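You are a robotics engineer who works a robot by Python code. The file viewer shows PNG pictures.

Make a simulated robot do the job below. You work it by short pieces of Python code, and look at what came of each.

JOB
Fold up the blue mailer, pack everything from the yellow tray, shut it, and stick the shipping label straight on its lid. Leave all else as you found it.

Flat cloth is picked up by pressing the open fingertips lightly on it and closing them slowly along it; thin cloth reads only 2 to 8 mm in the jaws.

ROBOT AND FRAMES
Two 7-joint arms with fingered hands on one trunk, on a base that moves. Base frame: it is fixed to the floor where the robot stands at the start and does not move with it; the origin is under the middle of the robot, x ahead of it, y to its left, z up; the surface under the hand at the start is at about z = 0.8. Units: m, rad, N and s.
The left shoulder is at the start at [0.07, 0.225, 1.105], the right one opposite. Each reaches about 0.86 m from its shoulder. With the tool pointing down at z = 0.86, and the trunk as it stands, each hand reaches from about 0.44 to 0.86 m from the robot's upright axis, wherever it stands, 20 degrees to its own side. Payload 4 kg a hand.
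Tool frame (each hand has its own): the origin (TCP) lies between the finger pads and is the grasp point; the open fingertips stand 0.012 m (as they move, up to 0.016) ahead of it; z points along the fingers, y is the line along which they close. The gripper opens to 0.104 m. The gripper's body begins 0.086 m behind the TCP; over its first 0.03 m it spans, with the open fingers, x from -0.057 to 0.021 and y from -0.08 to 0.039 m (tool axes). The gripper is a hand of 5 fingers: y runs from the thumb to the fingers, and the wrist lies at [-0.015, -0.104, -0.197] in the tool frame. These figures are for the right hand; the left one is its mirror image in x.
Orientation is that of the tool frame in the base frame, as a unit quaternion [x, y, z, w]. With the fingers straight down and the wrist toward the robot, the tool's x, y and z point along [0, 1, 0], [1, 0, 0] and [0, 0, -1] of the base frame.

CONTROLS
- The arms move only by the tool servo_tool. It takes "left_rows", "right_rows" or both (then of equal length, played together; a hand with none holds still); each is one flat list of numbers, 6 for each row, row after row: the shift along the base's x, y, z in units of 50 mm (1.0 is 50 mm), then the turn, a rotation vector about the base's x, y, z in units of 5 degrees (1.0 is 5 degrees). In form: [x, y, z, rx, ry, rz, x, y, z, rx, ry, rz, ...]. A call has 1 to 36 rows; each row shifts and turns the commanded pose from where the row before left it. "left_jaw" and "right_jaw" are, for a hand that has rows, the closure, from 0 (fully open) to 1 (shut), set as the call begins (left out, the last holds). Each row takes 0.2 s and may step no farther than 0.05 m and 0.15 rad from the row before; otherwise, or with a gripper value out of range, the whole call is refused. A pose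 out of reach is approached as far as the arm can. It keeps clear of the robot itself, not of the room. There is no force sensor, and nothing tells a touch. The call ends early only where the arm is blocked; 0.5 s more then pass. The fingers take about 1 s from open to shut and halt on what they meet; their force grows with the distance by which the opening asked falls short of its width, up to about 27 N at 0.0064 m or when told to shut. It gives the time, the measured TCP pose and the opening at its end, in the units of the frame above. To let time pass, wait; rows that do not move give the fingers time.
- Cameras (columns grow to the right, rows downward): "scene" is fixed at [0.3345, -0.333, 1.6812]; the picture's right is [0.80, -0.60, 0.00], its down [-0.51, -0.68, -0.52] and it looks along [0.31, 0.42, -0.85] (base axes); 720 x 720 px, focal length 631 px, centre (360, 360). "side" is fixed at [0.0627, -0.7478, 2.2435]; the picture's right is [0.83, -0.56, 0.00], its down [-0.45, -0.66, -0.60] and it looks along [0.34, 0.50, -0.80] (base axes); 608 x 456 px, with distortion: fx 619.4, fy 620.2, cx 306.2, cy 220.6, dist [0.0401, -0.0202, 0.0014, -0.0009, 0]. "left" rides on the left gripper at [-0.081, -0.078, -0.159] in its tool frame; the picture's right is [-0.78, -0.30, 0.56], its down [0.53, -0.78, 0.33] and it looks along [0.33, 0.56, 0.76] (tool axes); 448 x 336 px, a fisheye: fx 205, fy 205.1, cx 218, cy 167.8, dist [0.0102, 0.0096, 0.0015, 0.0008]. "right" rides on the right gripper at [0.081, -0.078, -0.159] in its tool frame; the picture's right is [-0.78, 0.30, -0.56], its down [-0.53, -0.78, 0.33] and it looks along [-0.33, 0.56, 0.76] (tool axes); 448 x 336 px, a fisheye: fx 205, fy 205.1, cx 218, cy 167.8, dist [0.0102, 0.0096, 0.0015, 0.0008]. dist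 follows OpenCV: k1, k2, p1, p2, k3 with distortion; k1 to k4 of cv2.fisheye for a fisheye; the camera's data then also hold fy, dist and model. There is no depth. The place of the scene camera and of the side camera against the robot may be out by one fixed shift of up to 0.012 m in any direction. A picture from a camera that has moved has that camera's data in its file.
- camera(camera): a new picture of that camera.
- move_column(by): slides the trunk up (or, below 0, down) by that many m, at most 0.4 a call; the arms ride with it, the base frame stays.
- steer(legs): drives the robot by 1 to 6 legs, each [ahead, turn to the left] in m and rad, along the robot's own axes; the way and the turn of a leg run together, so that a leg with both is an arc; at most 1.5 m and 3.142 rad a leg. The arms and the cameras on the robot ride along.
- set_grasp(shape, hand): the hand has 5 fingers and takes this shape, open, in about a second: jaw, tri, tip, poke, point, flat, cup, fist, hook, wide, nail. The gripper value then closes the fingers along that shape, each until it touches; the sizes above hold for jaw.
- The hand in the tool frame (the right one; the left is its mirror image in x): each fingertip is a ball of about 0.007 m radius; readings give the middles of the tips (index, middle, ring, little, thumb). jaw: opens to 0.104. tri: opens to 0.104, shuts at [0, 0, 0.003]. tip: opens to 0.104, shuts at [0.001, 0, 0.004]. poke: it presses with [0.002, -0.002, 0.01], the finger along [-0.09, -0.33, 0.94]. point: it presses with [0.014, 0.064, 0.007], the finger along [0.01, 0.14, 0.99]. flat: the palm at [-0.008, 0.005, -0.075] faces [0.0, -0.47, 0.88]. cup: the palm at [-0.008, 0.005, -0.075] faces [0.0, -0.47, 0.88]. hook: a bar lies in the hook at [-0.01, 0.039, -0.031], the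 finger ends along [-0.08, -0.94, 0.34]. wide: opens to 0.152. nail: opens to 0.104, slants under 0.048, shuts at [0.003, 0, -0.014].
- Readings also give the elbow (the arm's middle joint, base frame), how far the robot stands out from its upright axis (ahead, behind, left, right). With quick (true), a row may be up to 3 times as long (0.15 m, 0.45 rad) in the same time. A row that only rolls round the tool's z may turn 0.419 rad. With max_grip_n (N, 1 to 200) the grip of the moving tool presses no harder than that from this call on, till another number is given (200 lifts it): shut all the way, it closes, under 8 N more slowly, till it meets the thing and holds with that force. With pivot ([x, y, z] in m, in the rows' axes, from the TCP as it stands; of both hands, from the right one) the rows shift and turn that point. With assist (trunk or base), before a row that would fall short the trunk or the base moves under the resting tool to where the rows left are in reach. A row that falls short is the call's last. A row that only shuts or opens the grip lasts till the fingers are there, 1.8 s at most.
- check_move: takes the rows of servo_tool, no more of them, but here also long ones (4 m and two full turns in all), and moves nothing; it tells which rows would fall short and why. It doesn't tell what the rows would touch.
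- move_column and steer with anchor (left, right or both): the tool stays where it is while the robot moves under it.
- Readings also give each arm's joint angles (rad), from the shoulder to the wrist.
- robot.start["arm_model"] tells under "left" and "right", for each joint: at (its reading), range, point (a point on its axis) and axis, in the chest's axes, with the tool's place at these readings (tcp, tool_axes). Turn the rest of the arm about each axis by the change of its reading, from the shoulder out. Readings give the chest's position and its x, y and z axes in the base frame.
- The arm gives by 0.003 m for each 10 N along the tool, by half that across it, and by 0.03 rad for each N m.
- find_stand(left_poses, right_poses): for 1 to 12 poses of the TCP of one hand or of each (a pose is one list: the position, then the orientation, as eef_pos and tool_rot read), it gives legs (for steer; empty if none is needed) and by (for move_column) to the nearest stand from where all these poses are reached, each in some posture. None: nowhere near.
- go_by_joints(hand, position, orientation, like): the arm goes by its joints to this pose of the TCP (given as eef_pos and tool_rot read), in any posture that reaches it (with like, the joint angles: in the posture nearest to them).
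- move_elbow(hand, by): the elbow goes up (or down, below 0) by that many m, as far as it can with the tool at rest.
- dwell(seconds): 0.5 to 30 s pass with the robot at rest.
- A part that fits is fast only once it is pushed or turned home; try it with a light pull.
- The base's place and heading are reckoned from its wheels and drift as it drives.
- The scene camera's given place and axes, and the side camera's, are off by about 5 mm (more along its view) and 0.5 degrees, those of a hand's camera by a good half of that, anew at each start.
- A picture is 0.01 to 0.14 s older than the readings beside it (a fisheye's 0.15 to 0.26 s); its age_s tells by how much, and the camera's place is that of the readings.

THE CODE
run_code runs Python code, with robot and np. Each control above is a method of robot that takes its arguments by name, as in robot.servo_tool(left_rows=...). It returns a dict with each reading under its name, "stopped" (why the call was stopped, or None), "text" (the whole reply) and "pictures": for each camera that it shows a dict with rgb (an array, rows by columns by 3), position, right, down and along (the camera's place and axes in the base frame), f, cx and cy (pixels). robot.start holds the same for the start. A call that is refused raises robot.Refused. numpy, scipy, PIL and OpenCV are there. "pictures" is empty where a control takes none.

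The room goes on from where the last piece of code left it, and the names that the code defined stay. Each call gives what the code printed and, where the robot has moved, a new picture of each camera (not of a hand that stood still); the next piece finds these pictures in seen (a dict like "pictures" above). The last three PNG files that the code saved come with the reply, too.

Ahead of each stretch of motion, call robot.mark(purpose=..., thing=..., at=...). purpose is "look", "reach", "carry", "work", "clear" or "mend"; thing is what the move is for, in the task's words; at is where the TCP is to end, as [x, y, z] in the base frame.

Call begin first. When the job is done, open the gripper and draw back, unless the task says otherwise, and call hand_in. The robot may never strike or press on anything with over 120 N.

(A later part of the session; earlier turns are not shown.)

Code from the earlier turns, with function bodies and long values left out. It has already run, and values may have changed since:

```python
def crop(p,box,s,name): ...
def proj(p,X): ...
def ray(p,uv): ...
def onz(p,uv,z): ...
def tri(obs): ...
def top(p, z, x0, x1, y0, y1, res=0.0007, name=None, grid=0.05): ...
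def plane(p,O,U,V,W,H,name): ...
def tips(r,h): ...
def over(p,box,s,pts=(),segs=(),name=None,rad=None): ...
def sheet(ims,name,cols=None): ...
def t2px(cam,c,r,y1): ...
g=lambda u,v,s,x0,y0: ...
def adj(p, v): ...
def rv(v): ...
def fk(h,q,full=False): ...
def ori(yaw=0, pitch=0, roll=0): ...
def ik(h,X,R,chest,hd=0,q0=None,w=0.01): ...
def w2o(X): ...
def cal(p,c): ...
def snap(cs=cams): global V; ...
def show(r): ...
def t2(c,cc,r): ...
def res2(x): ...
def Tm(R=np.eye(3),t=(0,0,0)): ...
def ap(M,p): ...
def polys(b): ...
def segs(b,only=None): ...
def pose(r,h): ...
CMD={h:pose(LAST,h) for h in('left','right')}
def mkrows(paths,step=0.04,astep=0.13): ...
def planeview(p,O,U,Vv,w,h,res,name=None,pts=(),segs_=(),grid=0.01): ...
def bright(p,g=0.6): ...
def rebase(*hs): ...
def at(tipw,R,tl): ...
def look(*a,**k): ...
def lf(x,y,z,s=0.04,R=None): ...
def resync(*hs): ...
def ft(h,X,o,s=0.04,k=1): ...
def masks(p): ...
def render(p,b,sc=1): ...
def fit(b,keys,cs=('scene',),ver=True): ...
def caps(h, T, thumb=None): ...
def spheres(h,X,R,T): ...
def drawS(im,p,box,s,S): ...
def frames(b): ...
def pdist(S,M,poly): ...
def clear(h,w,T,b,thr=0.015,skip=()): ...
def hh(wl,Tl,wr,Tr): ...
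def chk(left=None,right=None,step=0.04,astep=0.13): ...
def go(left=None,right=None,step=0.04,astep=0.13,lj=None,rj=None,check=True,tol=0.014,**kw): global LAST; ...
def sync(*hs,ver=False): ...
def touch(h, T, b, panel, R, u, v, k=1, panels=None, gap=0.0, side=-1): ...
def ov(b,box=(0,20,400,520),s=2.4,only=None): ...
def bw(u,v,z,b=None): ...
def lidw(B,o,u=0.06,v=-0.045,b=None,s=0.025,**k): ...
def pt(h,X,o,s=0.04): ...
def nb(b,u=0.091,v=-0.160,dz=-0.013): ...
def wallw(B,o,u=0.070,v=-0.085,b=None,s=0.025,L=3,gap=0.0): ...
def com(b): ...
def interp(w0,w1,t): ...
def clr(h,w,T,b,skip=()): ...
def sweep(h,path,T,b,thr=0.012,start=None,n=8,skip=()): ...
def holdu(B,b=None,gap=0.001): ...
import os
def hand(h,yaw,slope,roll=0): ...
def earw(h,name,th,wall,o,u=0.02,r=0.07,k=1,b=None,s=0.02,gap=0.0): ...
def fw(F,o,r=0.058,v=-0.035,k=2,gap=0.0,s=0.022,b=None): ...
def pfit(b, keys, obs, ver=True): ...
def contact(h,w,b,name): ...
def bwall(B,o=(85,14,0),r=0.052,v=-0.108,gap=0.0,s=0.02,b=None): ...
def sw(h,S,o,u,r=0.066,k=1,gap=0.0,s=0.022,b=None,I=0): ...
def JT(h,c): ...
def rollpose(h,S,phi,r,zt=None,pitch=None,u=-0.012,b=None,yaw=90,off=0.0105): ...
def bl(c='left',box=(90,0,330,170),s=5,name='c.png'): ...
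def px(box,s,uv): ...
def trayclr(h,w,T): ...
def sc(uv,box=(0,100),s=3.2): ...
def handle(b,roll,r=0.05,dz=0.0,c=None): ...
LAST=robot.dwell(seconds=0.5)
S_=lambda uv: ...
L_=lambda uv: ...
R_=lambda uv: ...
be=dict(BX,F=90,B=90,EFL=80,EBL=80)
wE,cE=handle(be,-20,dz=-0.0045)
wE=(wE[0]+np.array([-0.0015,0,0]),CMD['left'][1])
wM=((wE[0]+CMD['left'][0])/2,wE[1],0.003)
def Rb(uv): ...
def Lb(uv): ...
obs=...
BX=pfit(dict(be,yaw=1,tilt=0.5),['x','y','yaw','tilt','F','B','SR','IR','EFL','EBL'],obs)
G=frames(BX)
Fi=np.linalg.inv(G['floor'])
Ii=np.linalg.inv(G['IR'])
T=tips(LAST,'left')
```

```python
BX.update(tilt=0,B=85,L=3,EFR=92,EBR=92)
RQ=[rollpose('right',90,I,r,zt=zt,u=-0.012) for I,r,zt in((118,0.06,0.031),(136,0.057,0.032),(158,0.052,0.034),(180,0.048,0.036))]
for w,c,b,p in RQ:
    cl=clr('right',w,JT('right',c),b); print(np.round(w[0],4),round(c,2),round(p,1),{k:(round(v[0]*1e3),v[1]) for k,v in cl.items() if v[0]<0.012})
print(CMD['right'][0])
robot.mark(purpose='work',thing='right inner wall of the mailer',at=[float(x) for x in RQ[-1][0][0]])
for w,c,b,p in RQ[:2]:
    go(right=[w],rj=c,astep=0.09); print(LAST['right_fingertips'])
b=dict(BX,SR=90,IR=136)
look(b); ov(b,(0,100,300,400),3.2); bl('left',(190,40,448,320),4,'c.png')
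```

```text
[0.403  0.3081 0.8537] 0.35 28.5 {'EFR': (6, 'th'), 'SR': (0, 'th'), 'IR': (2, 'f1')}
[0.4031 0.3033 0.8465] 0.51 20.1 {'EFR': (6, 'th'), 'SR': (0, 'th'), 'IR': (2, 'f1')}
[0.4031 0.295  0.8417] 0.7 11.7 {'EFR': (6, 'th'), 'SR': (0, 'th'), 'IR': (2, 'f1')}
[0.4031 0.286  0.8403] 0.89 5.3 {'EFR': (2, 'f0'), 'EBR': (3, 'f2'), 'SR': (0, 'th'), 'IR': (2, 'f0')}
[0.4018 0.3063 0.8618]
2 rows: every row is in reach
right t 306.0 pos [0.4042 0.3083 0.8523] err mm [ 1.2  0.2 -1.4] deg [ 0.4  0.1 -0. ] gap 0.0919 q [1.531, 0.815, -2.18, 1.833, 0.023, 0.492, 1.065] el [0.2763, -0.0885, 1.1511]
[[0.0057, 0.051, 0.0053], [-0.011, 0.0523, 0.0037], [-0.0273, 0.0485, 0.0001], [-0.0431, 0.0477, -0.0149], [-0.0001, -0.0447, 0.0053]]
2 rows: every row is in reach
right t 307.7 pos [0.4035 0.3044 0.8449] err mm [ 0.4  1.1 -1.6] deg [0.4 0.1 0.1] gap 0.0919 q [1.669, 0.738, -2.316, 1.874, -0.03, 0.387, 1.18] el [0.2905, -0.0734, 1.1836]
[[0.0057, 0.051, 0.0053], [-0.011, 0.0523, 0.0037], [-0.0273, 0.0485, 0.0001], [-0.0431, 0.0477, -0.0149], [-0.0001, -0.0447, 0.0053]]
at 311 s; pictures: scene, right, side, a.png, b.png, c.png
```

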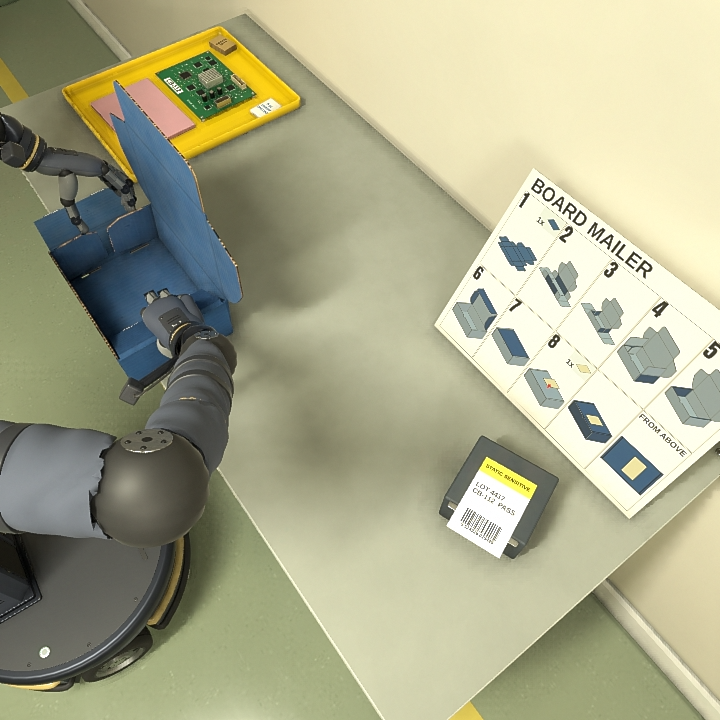

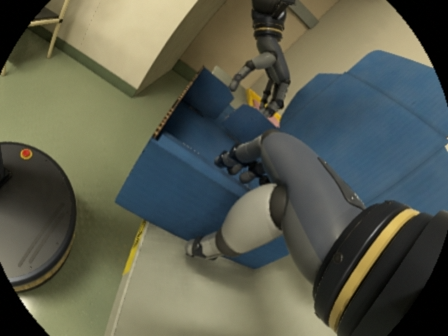

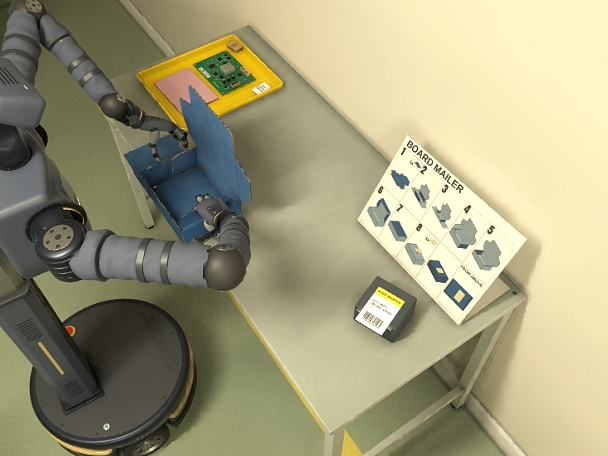

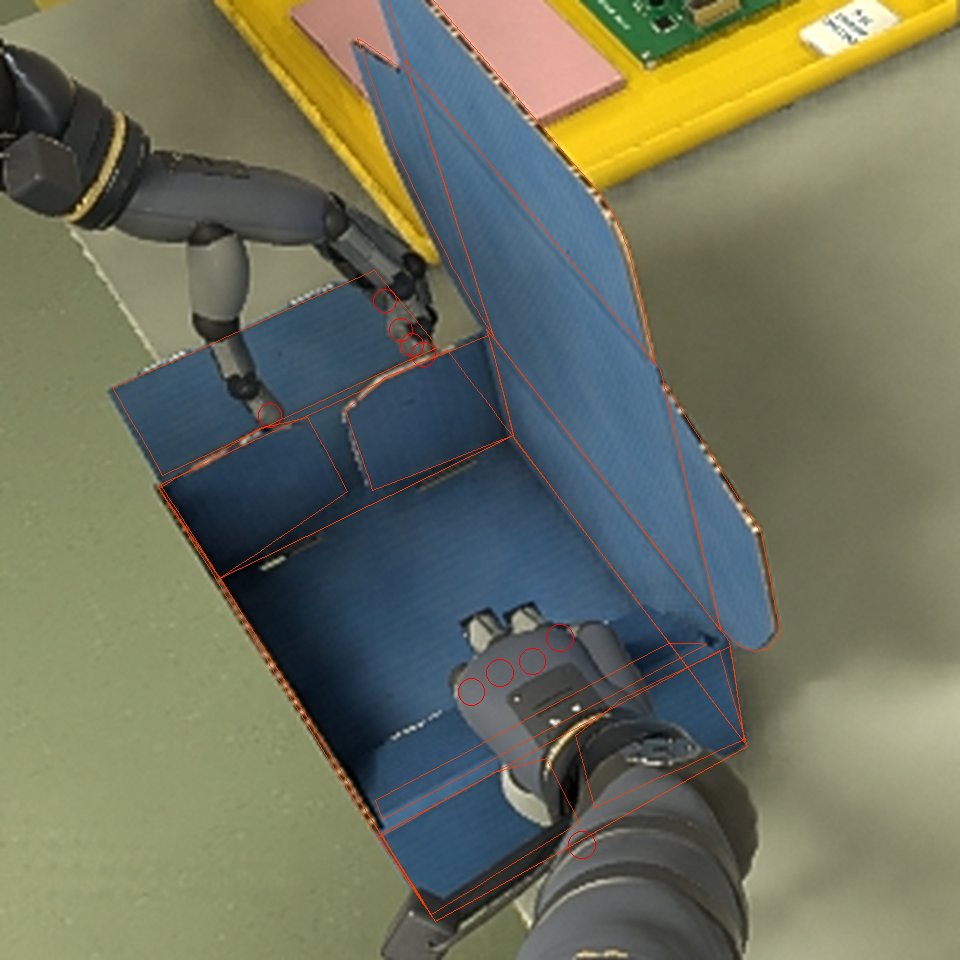

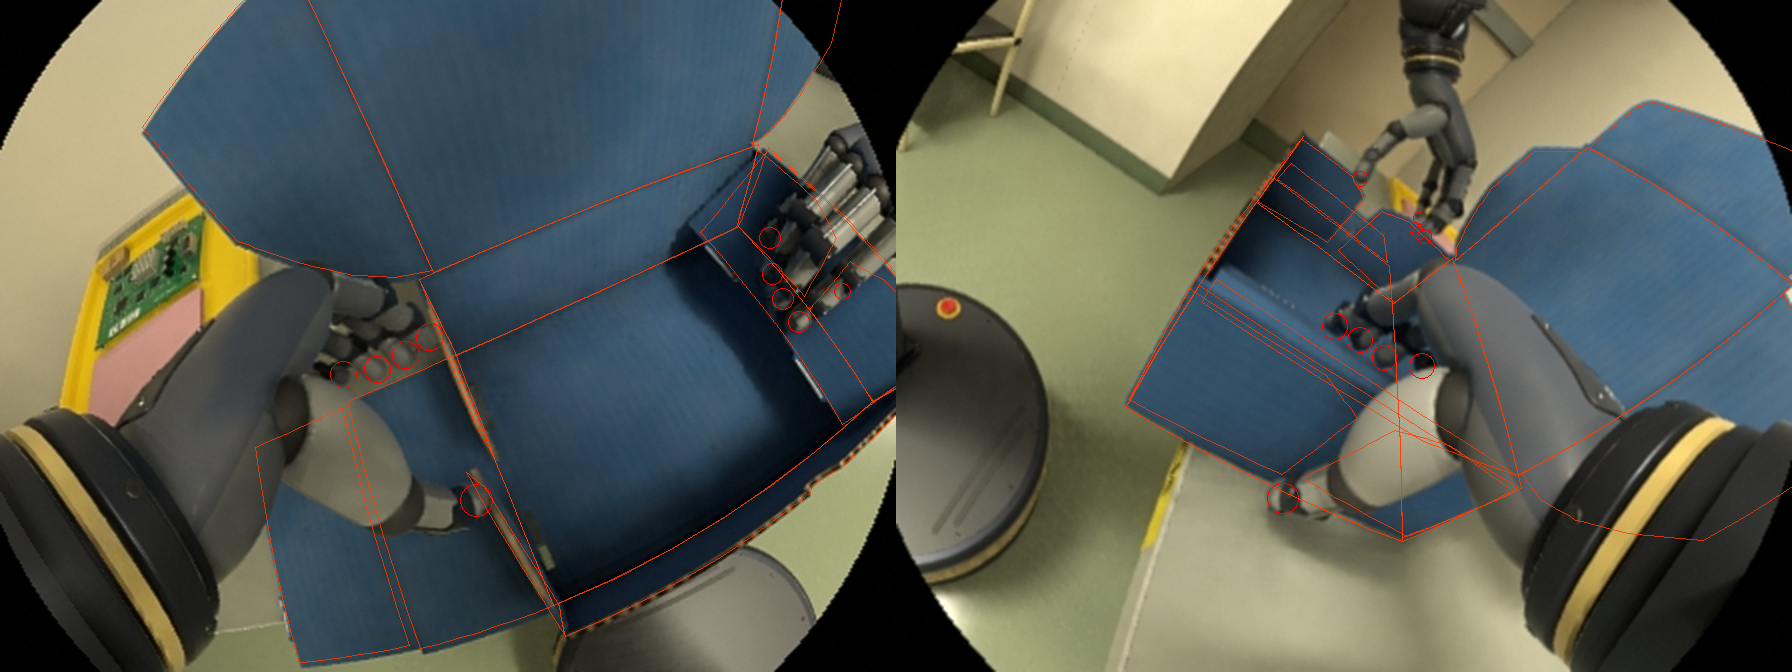

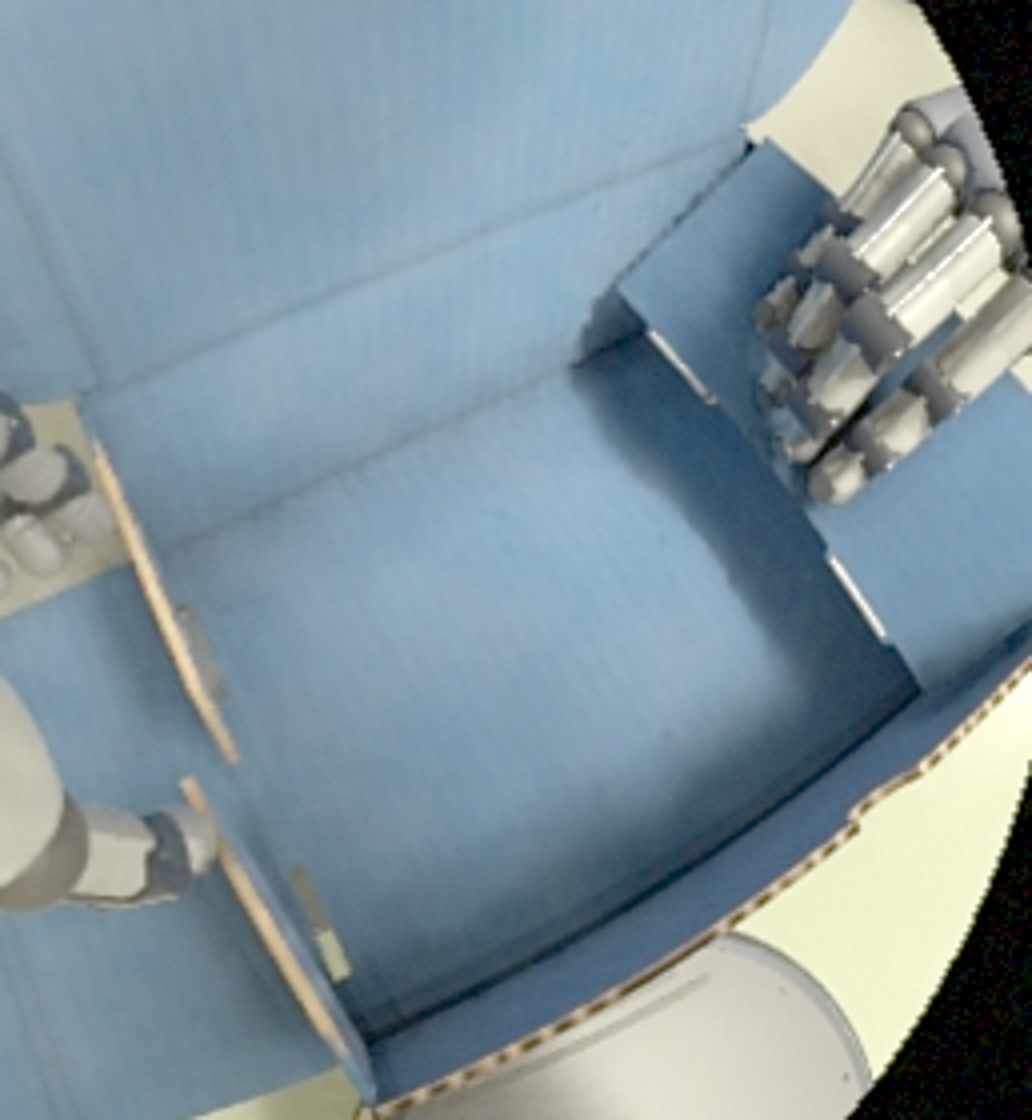

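```python
w=CMD['right']
def hold(h,c,n=1,**kw):
    global LAST
    LAST=robot.servo_tool(**{h+'_rows':[0.]*6*n,h+'_jaw':c},**kw); print('t',LAST['time_s'],LAST['stopped'],LAST[h+'_eef_pos'],LAST[h+'_finger_gap'],LAST[h+'_fingertips']); return LAST
hold('right',0.08); hold('right',0.53)
b=dict(BX,SR=90,IR=138)
look(b); ov(b,(0,100,300,400),3.2); bl('left',(190,40,448,320),4,'c.png')
```

```text
t 314.0 None [0.4046, 0.3031, 0.8449] 0.0932 [[0.0062, 0.0558, 0.0039], [-0.0103, 0.0555, 0.0036], [-0.0269, 0.0562, -0.0001], [-0.0433, 0.0525, -0.0167], [-0.0002, -0.0564, 0.0025]]
t 315.5 None [0.4043, 0.3029, 0.8448] 0.0738 [[0.0068, 0.0472, 0.0048], [-0.0111, 0.0473, 0.0038], [-0.0278, 0.0453, -0.0001], [-0.042, 0.0469, -0.0139], [0.0004, -0.0333, 0.0038]]
at 316 s; pictures: scene, right, side, a.png, b.png, c.png
```

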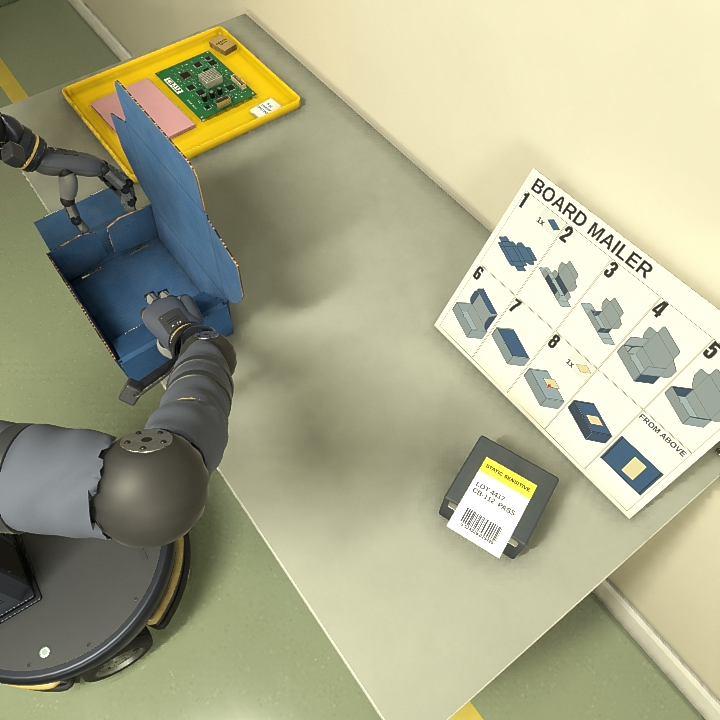

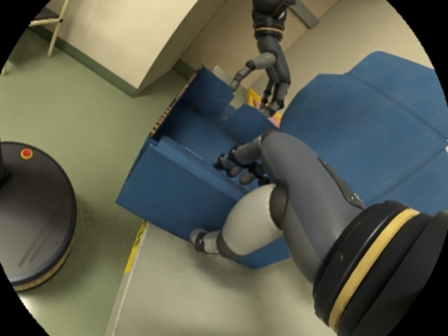

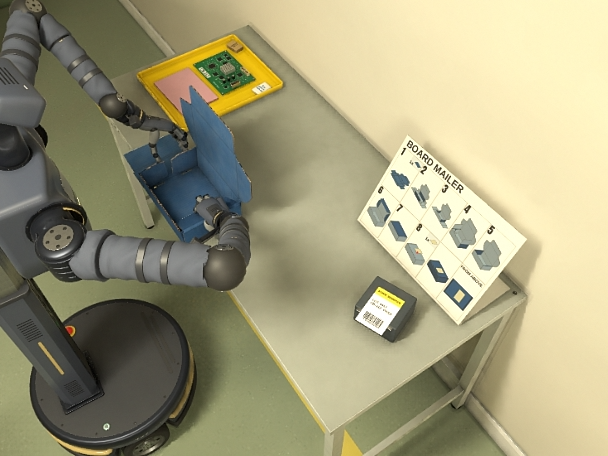

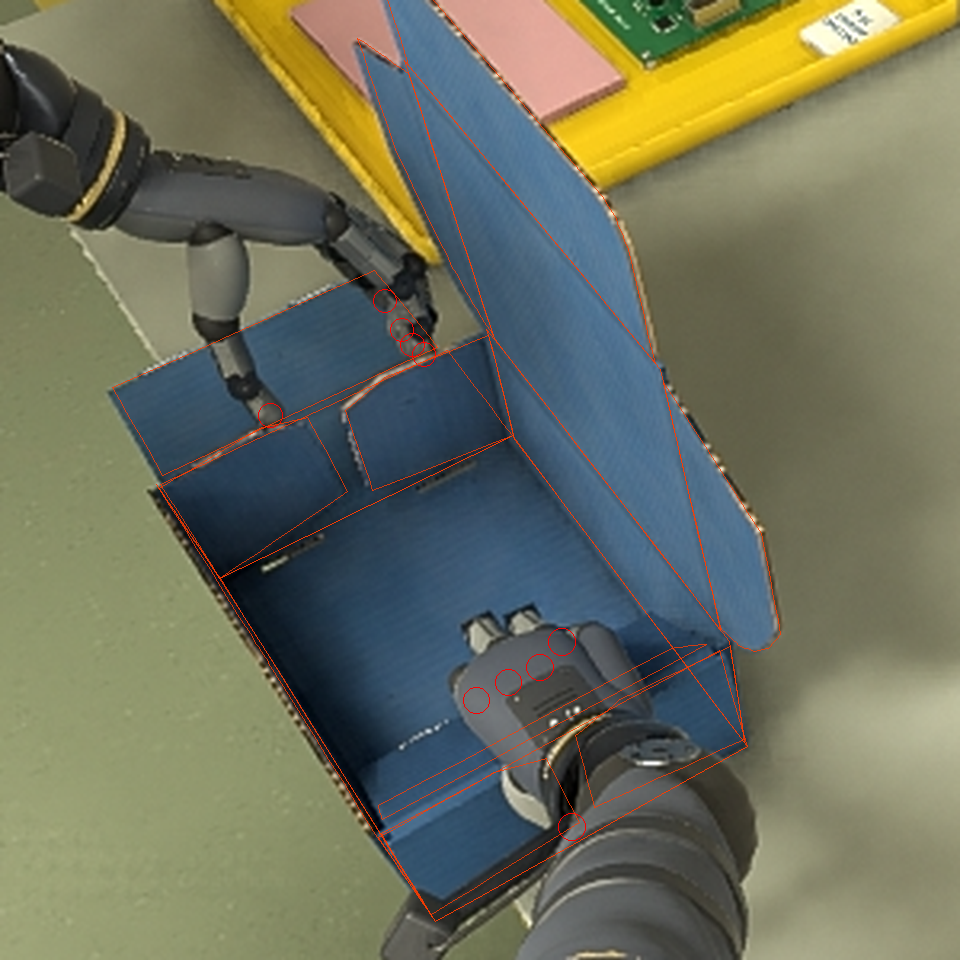

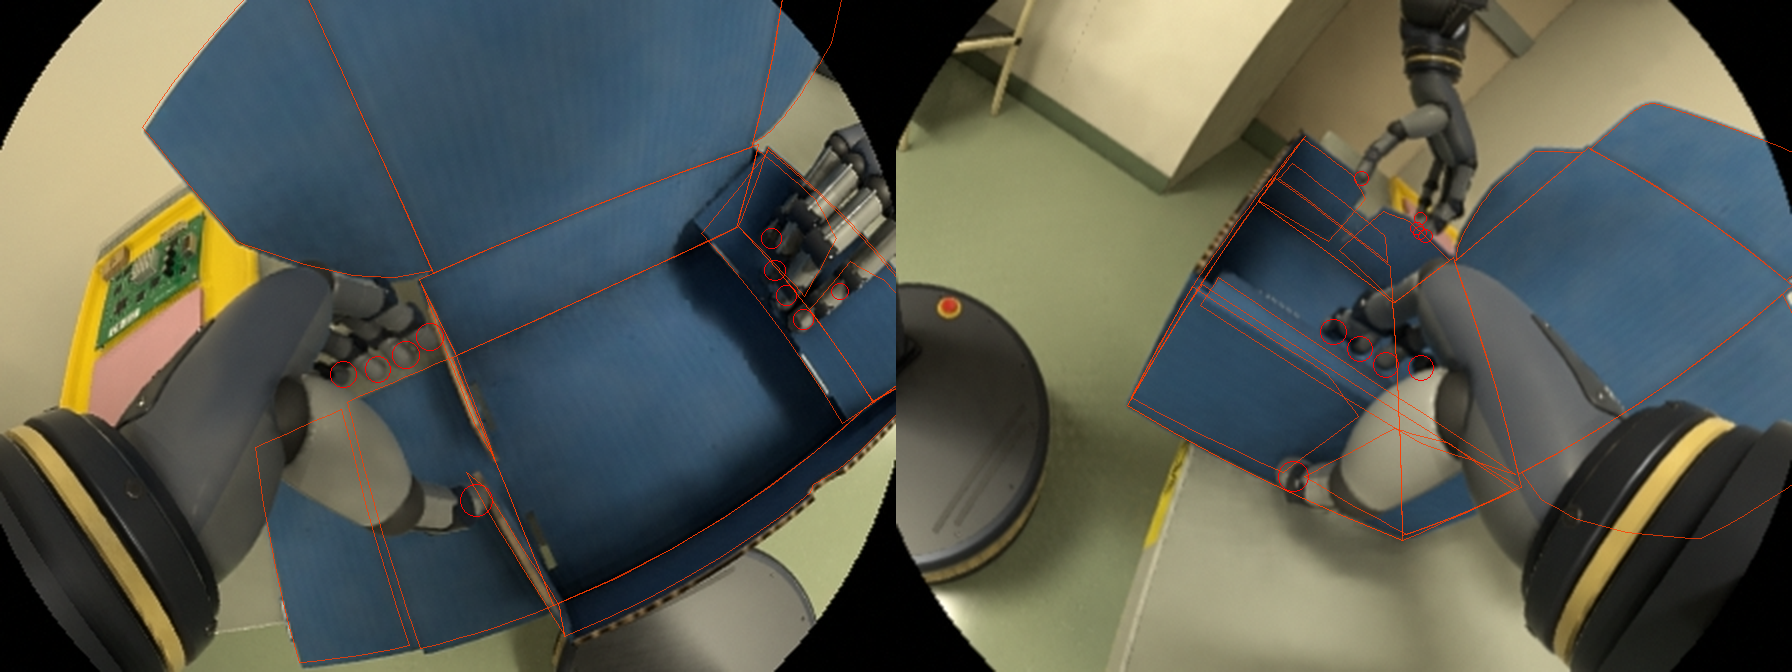

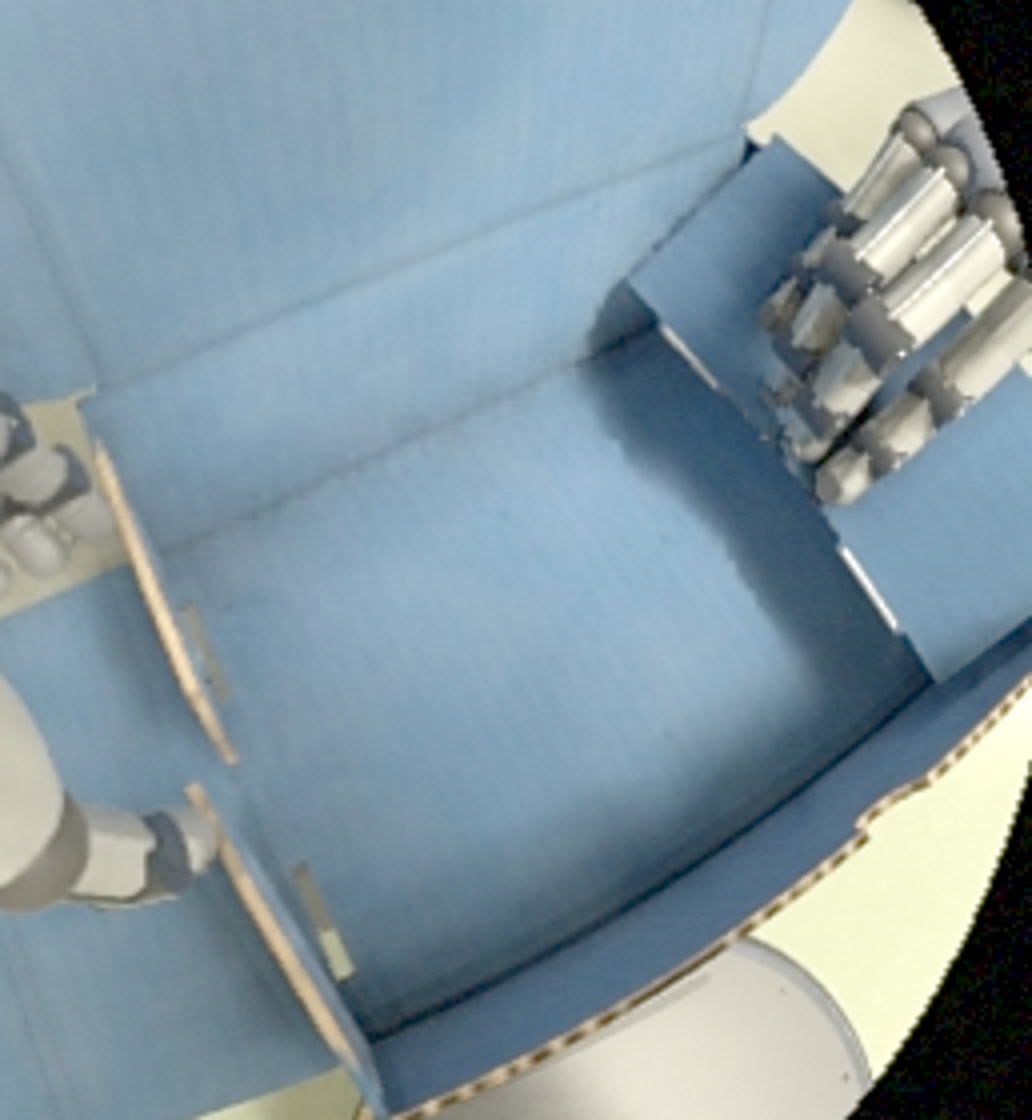

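```python
wF,cF,bF,pF=rollpose('right',90,180,0.052,zt=0.033,u=-0.012); print(wF[0],cF,pF)
go(right=[wF],rj=1.0,astep=0.09); print(LAST['right_fingertips'])
hold('right',1.0,3)
b=dict(BX,SR=90,IR=160)
look(b); ov(b,(0,100,300,400),3.2); bl('left',(190,40,448,320),4,'c.png')
```

```text
[0.4031 0.2861 0.8368] 0.8864936175643614 3.2062333774475658
4 rows: every row is in reach
right t 316.8 pos [0.4037 0.2849 0.8354] err mm [ 0.6 -1.2 -1.4] deg [ 0.5 -0.2 -0.2] gap 0.0571 q [1.922, 0.51, -2.566, 1.932, -0.103, 0.244, 1.435] el [0.3239, -0.0142, 1.2588]
[[0.0063, 0.0417, 0.0045], [-0.0102, 0.0423, 0.0043], [-0.0266, 0.042, 0.0011], [-0.0426, 0.0391, -0.0122], [0.0008, -0.0244, 0.0022]]
t 318.0 None [0.4038, 0.2849, 0.8364] 0.0443 [[0.0059, 0.0349, 0.0036], [-0.0105, 0.0342, 0.0044], [-0.0266, 0.0408, 0.0007], [-0.0433, 0.0357, -0.0118], [0.0007, -0.0164, 0.0011]]
at 319 s; pictures: scene, right, side, a.png, b.png, c.png
```

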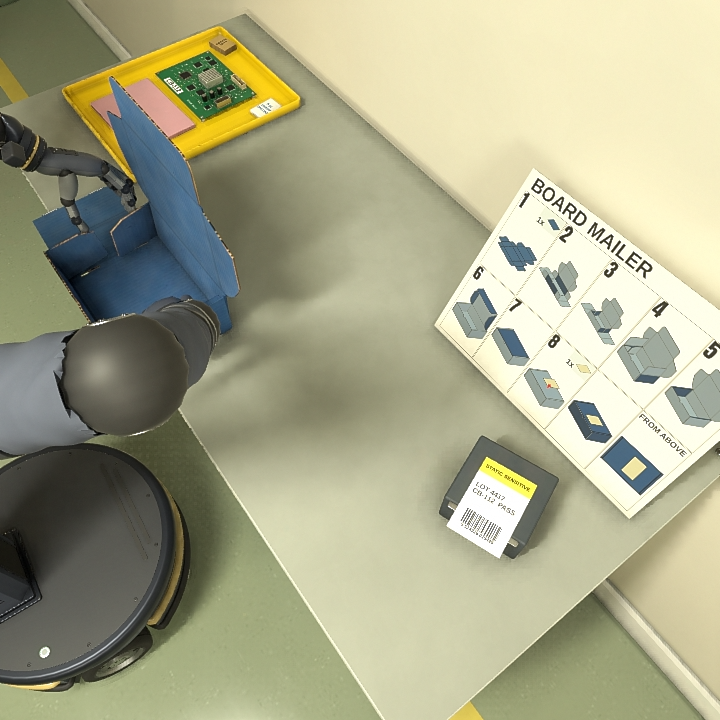

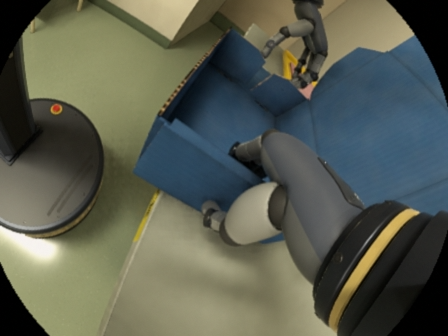

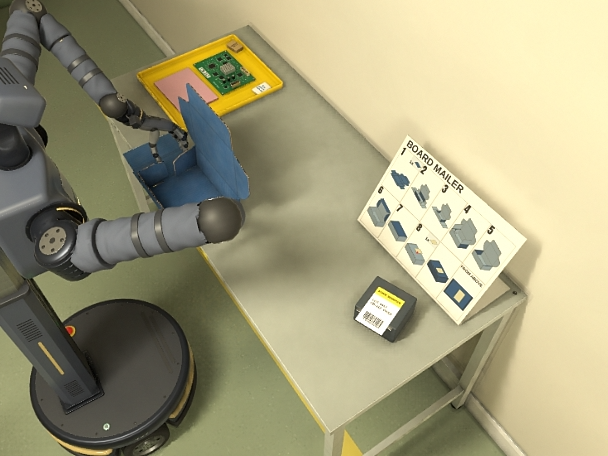

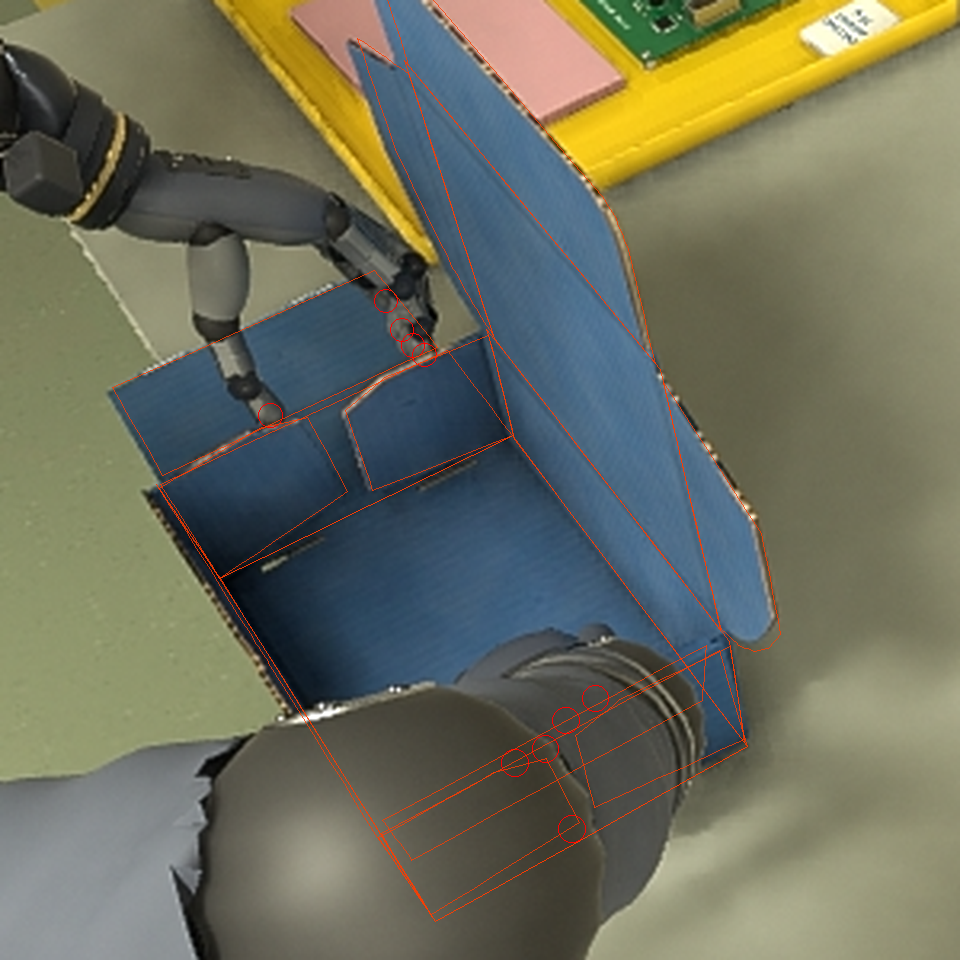

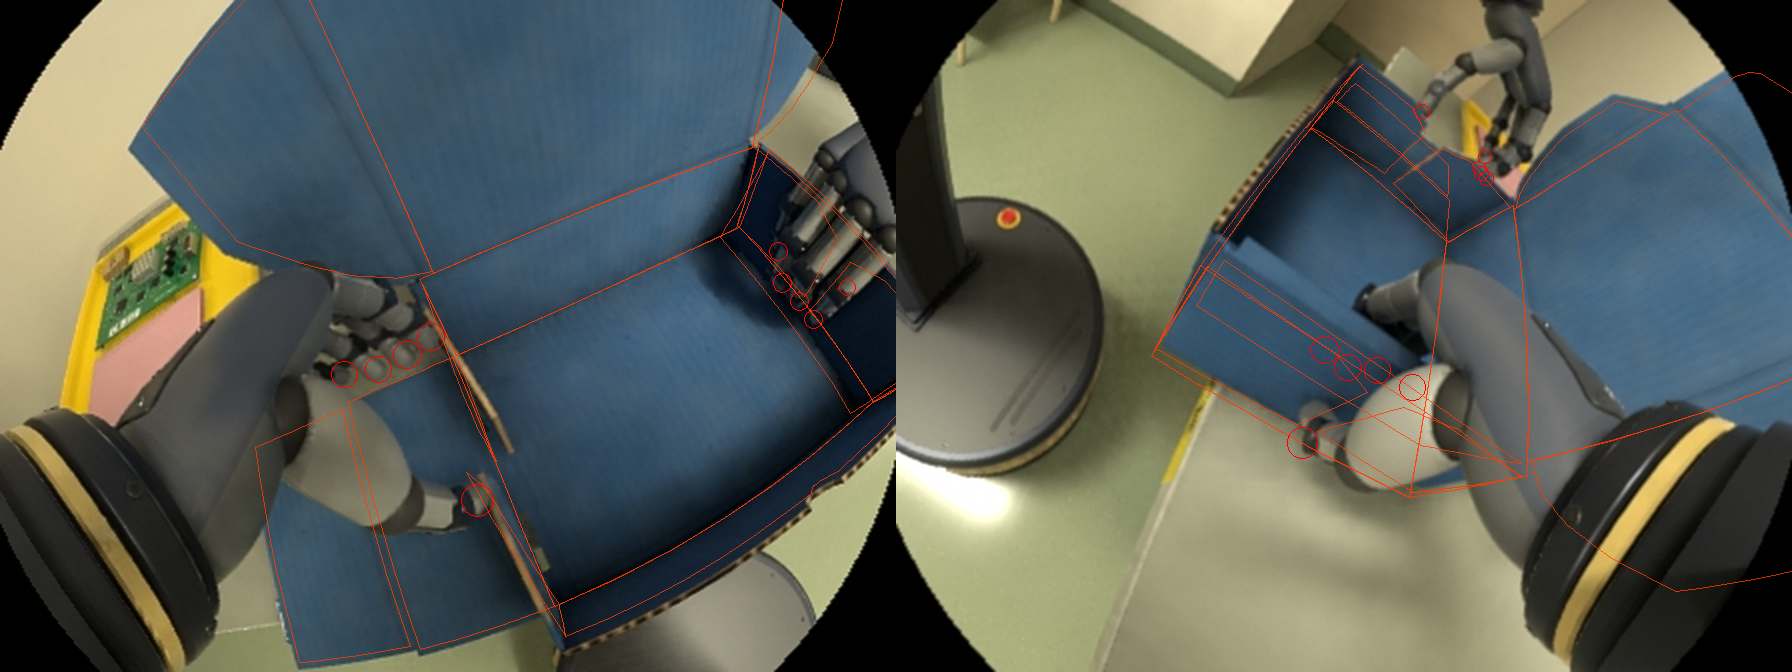

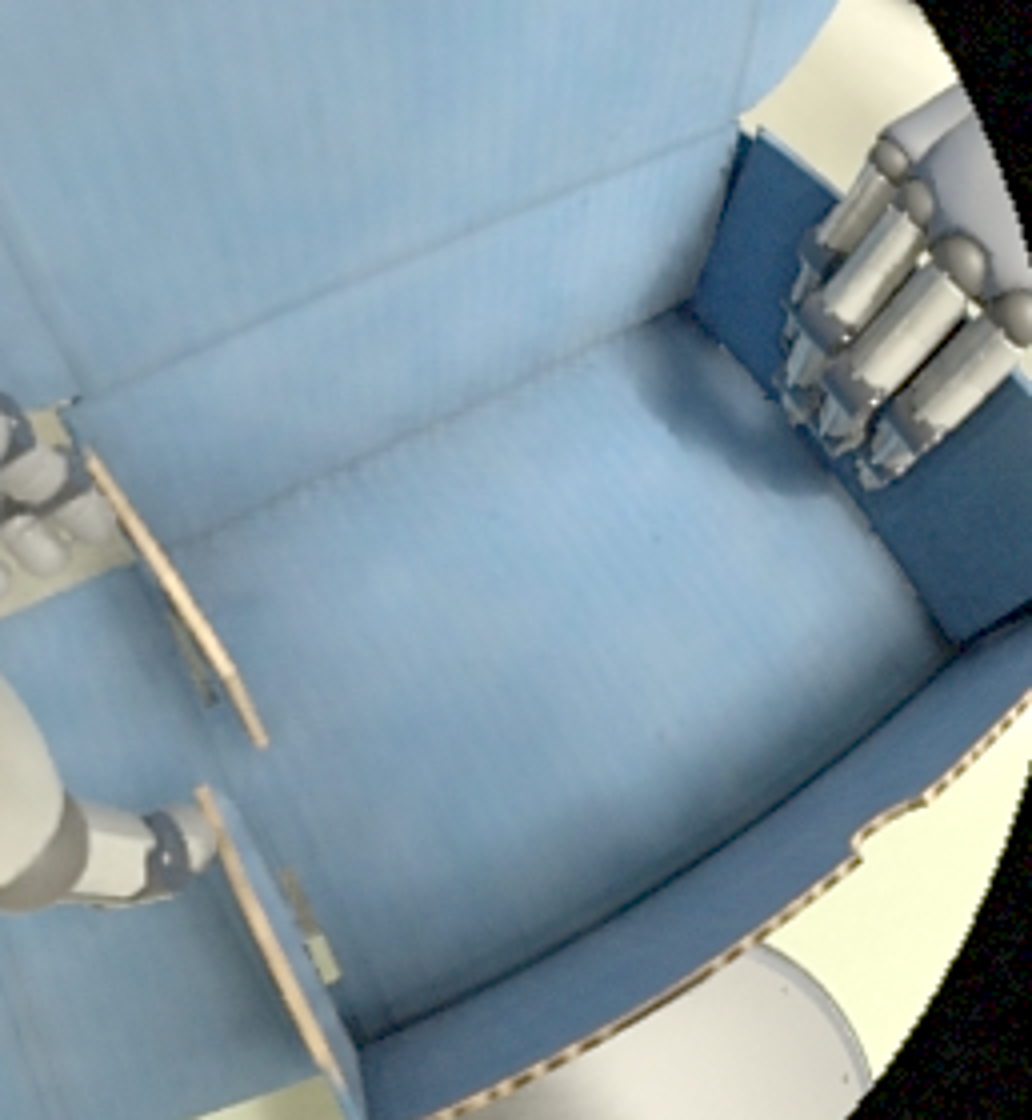

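```python
hold('right',1.0,2)
look(b); ov(b,(0,100,300,400),3.2); bl('left',(300,50,448,230),6,'c.png'); bl('right',(110,80,330,290),5,'a.png')
```

```text
t 319.8 None [0.4039, 0.285, 0.8363] 0.021 [[0.0057, 0.0192, 0.0025], [-0.0118, 0.021, 0.0026], [-0.0263, 0.0246, -0.0009], [-0.0426, 0.0219, -0.0119], [0.001, 0.0007, -0.0015]]
at 320 s; pictures: scene, right, side, b.png, c.png, a.png
```

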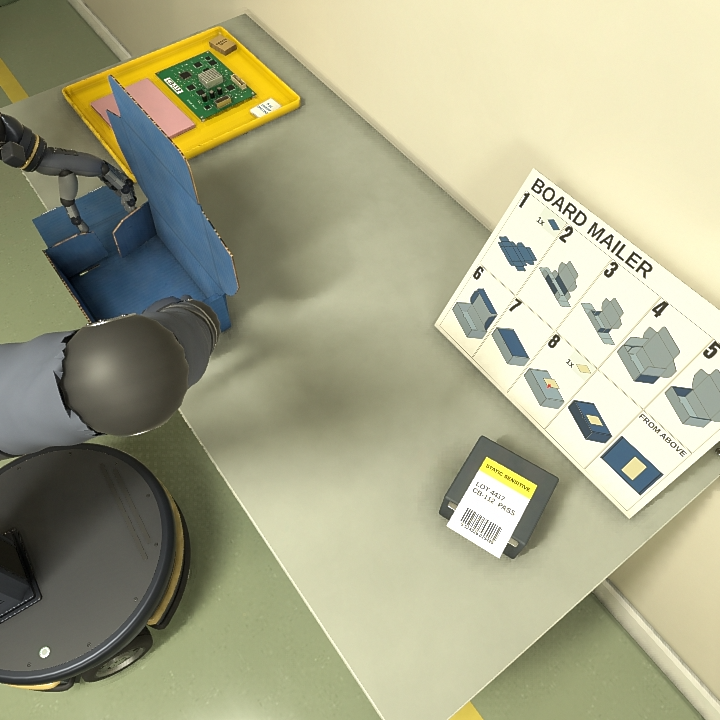

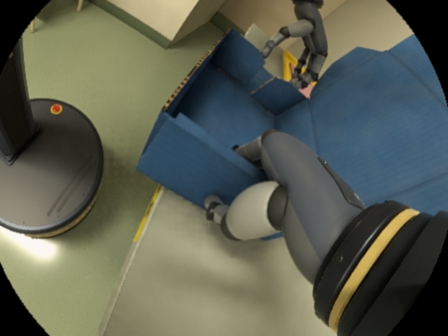

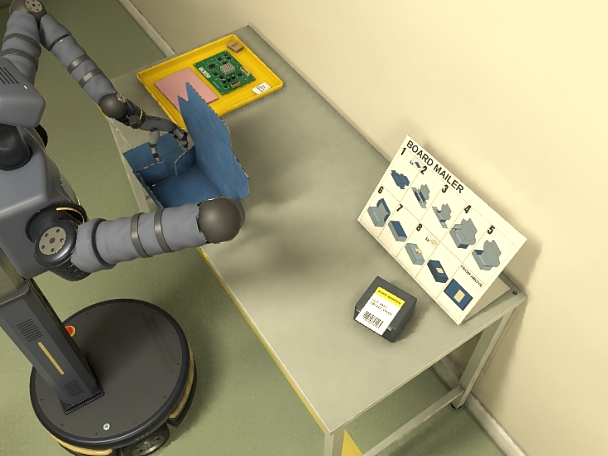

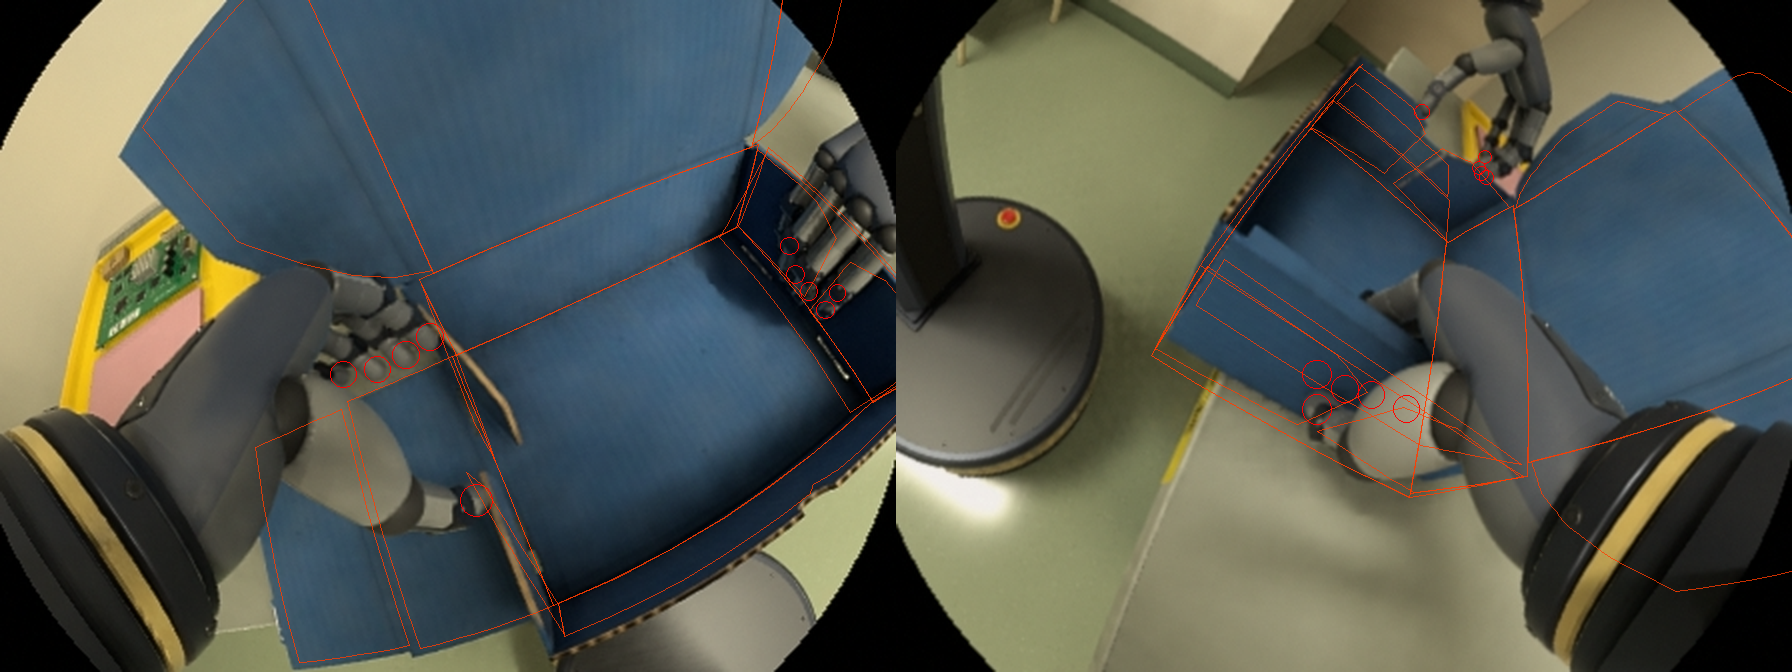

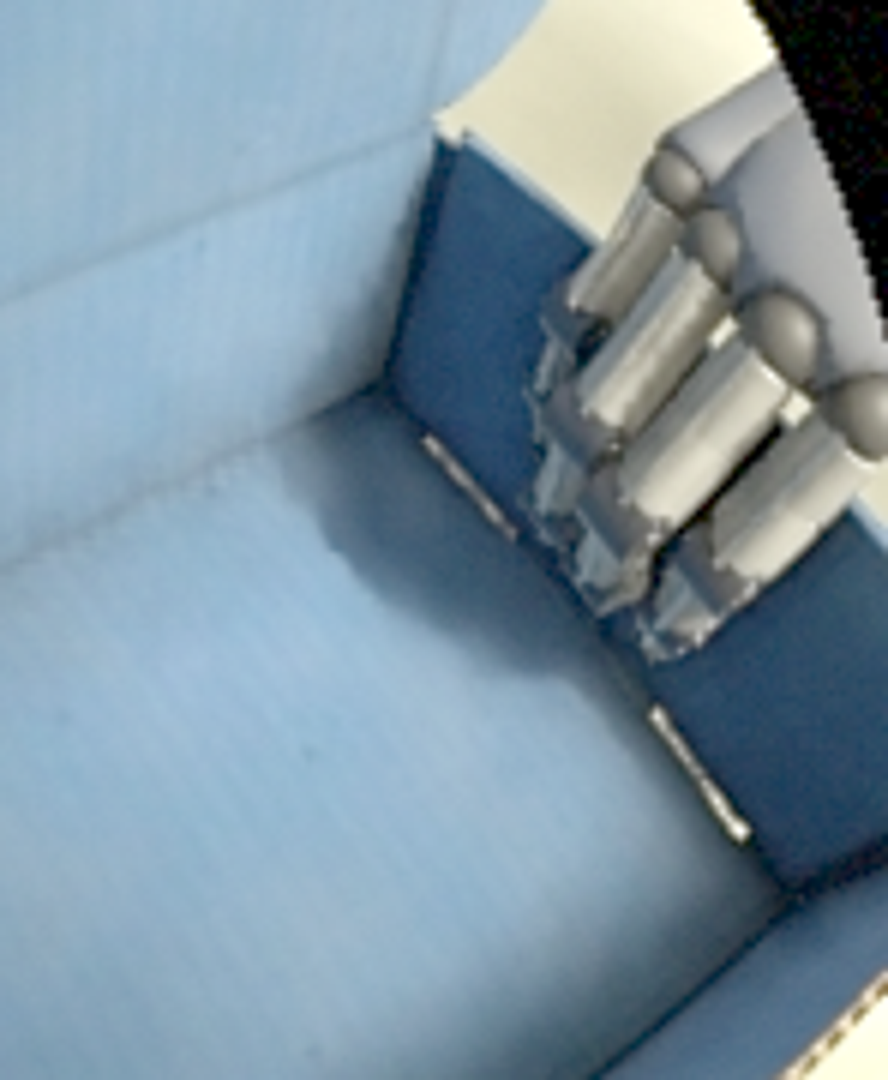

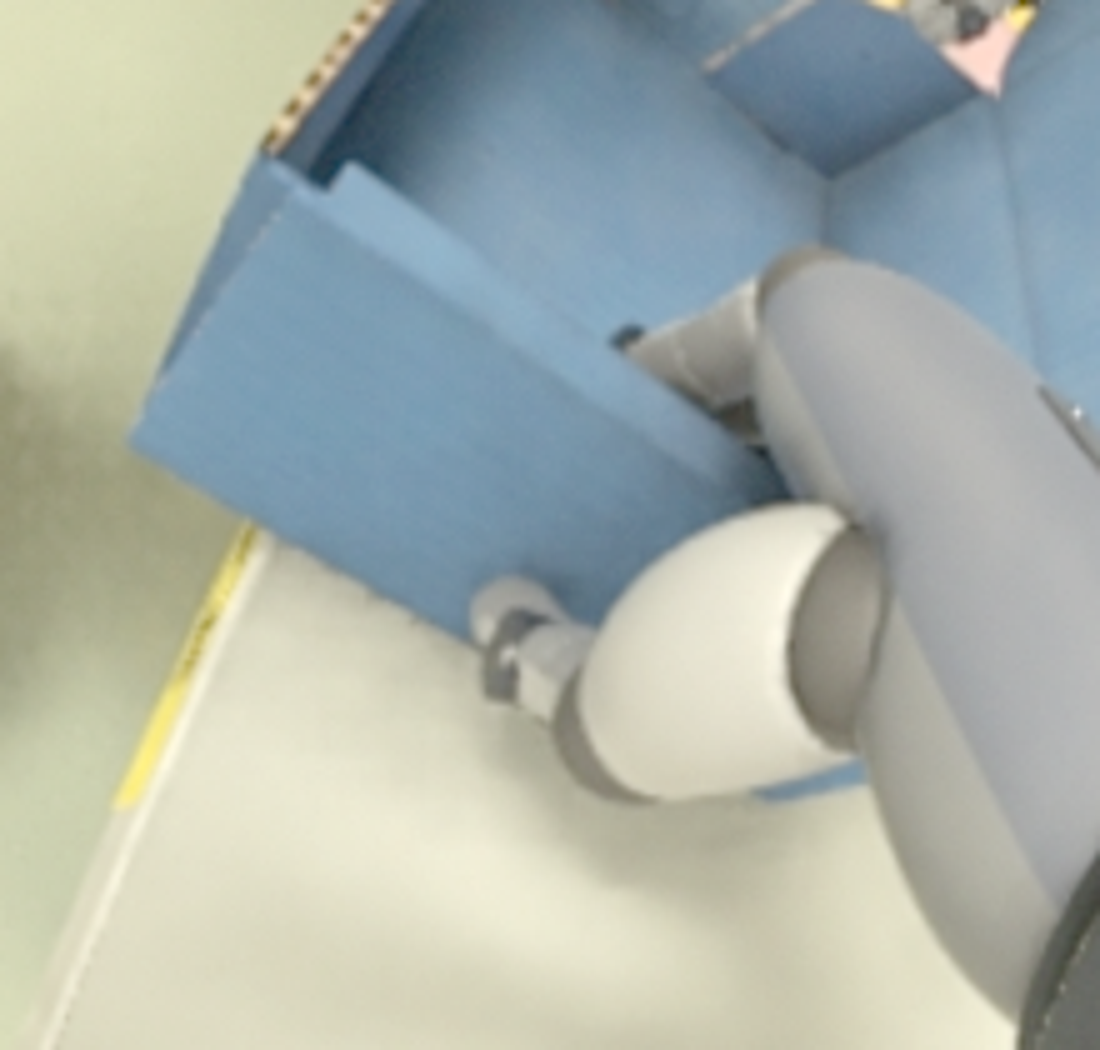

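```python
X,R=CMD['right']; Xl,Rl=CMD['left']
robot.mark(purpose='work',thing='right inner wall tabs',at=[float(x) for x in X+[0,0,-0.012]])
go(right=[(X+[0,0,-0.012],R,0.004),(X+[0,0,-0.012],R)],left=[(Xl+[-0.01,0.012,0.02],Rl,0.01)],tol=0.02); print(LAST['right_fingertips'])
look(b); bl('left',(300,50,448,230),6,'c.png'); bl('right',(110,80,330,290),5,'a.png'); os.remove('b.png')
```

```text
4 rows: every row is in reach
left t 321.8 pos [0.4235 0.5749 0.9031] err mm [3.  0.3 1.4] deg [ 0.1 -0.4  0. ] gap 0.0676 q [-0.838, 2.047, 0.325, 2.391, 0.456, -0.609, 1.995] el [0.2159, 0.8844, 1.2677]
right t 321.8 pos [0.4053 0.2847 0.8296] err mm [ 2.2 -1.4  4.8] deg [ 0.6 -0.2  0. ] gap 0.0167 q [1.895, 0.508, -2.557, 1.915, -0.105, 0.246, 1.422] el [0.3284, -0.0123, 1.2536]
[[0.0074, 0.018, 0.0039], [-0.0115, 0.0202, 0.0025], [-0.0266, 0.0195, -0.0016], [-0.0429, 0.0199, -0.0131], [0.001, -0.0003, 0.0002]]
at 322 s; pictures: scene, right, left, side, c.png, a.png
```

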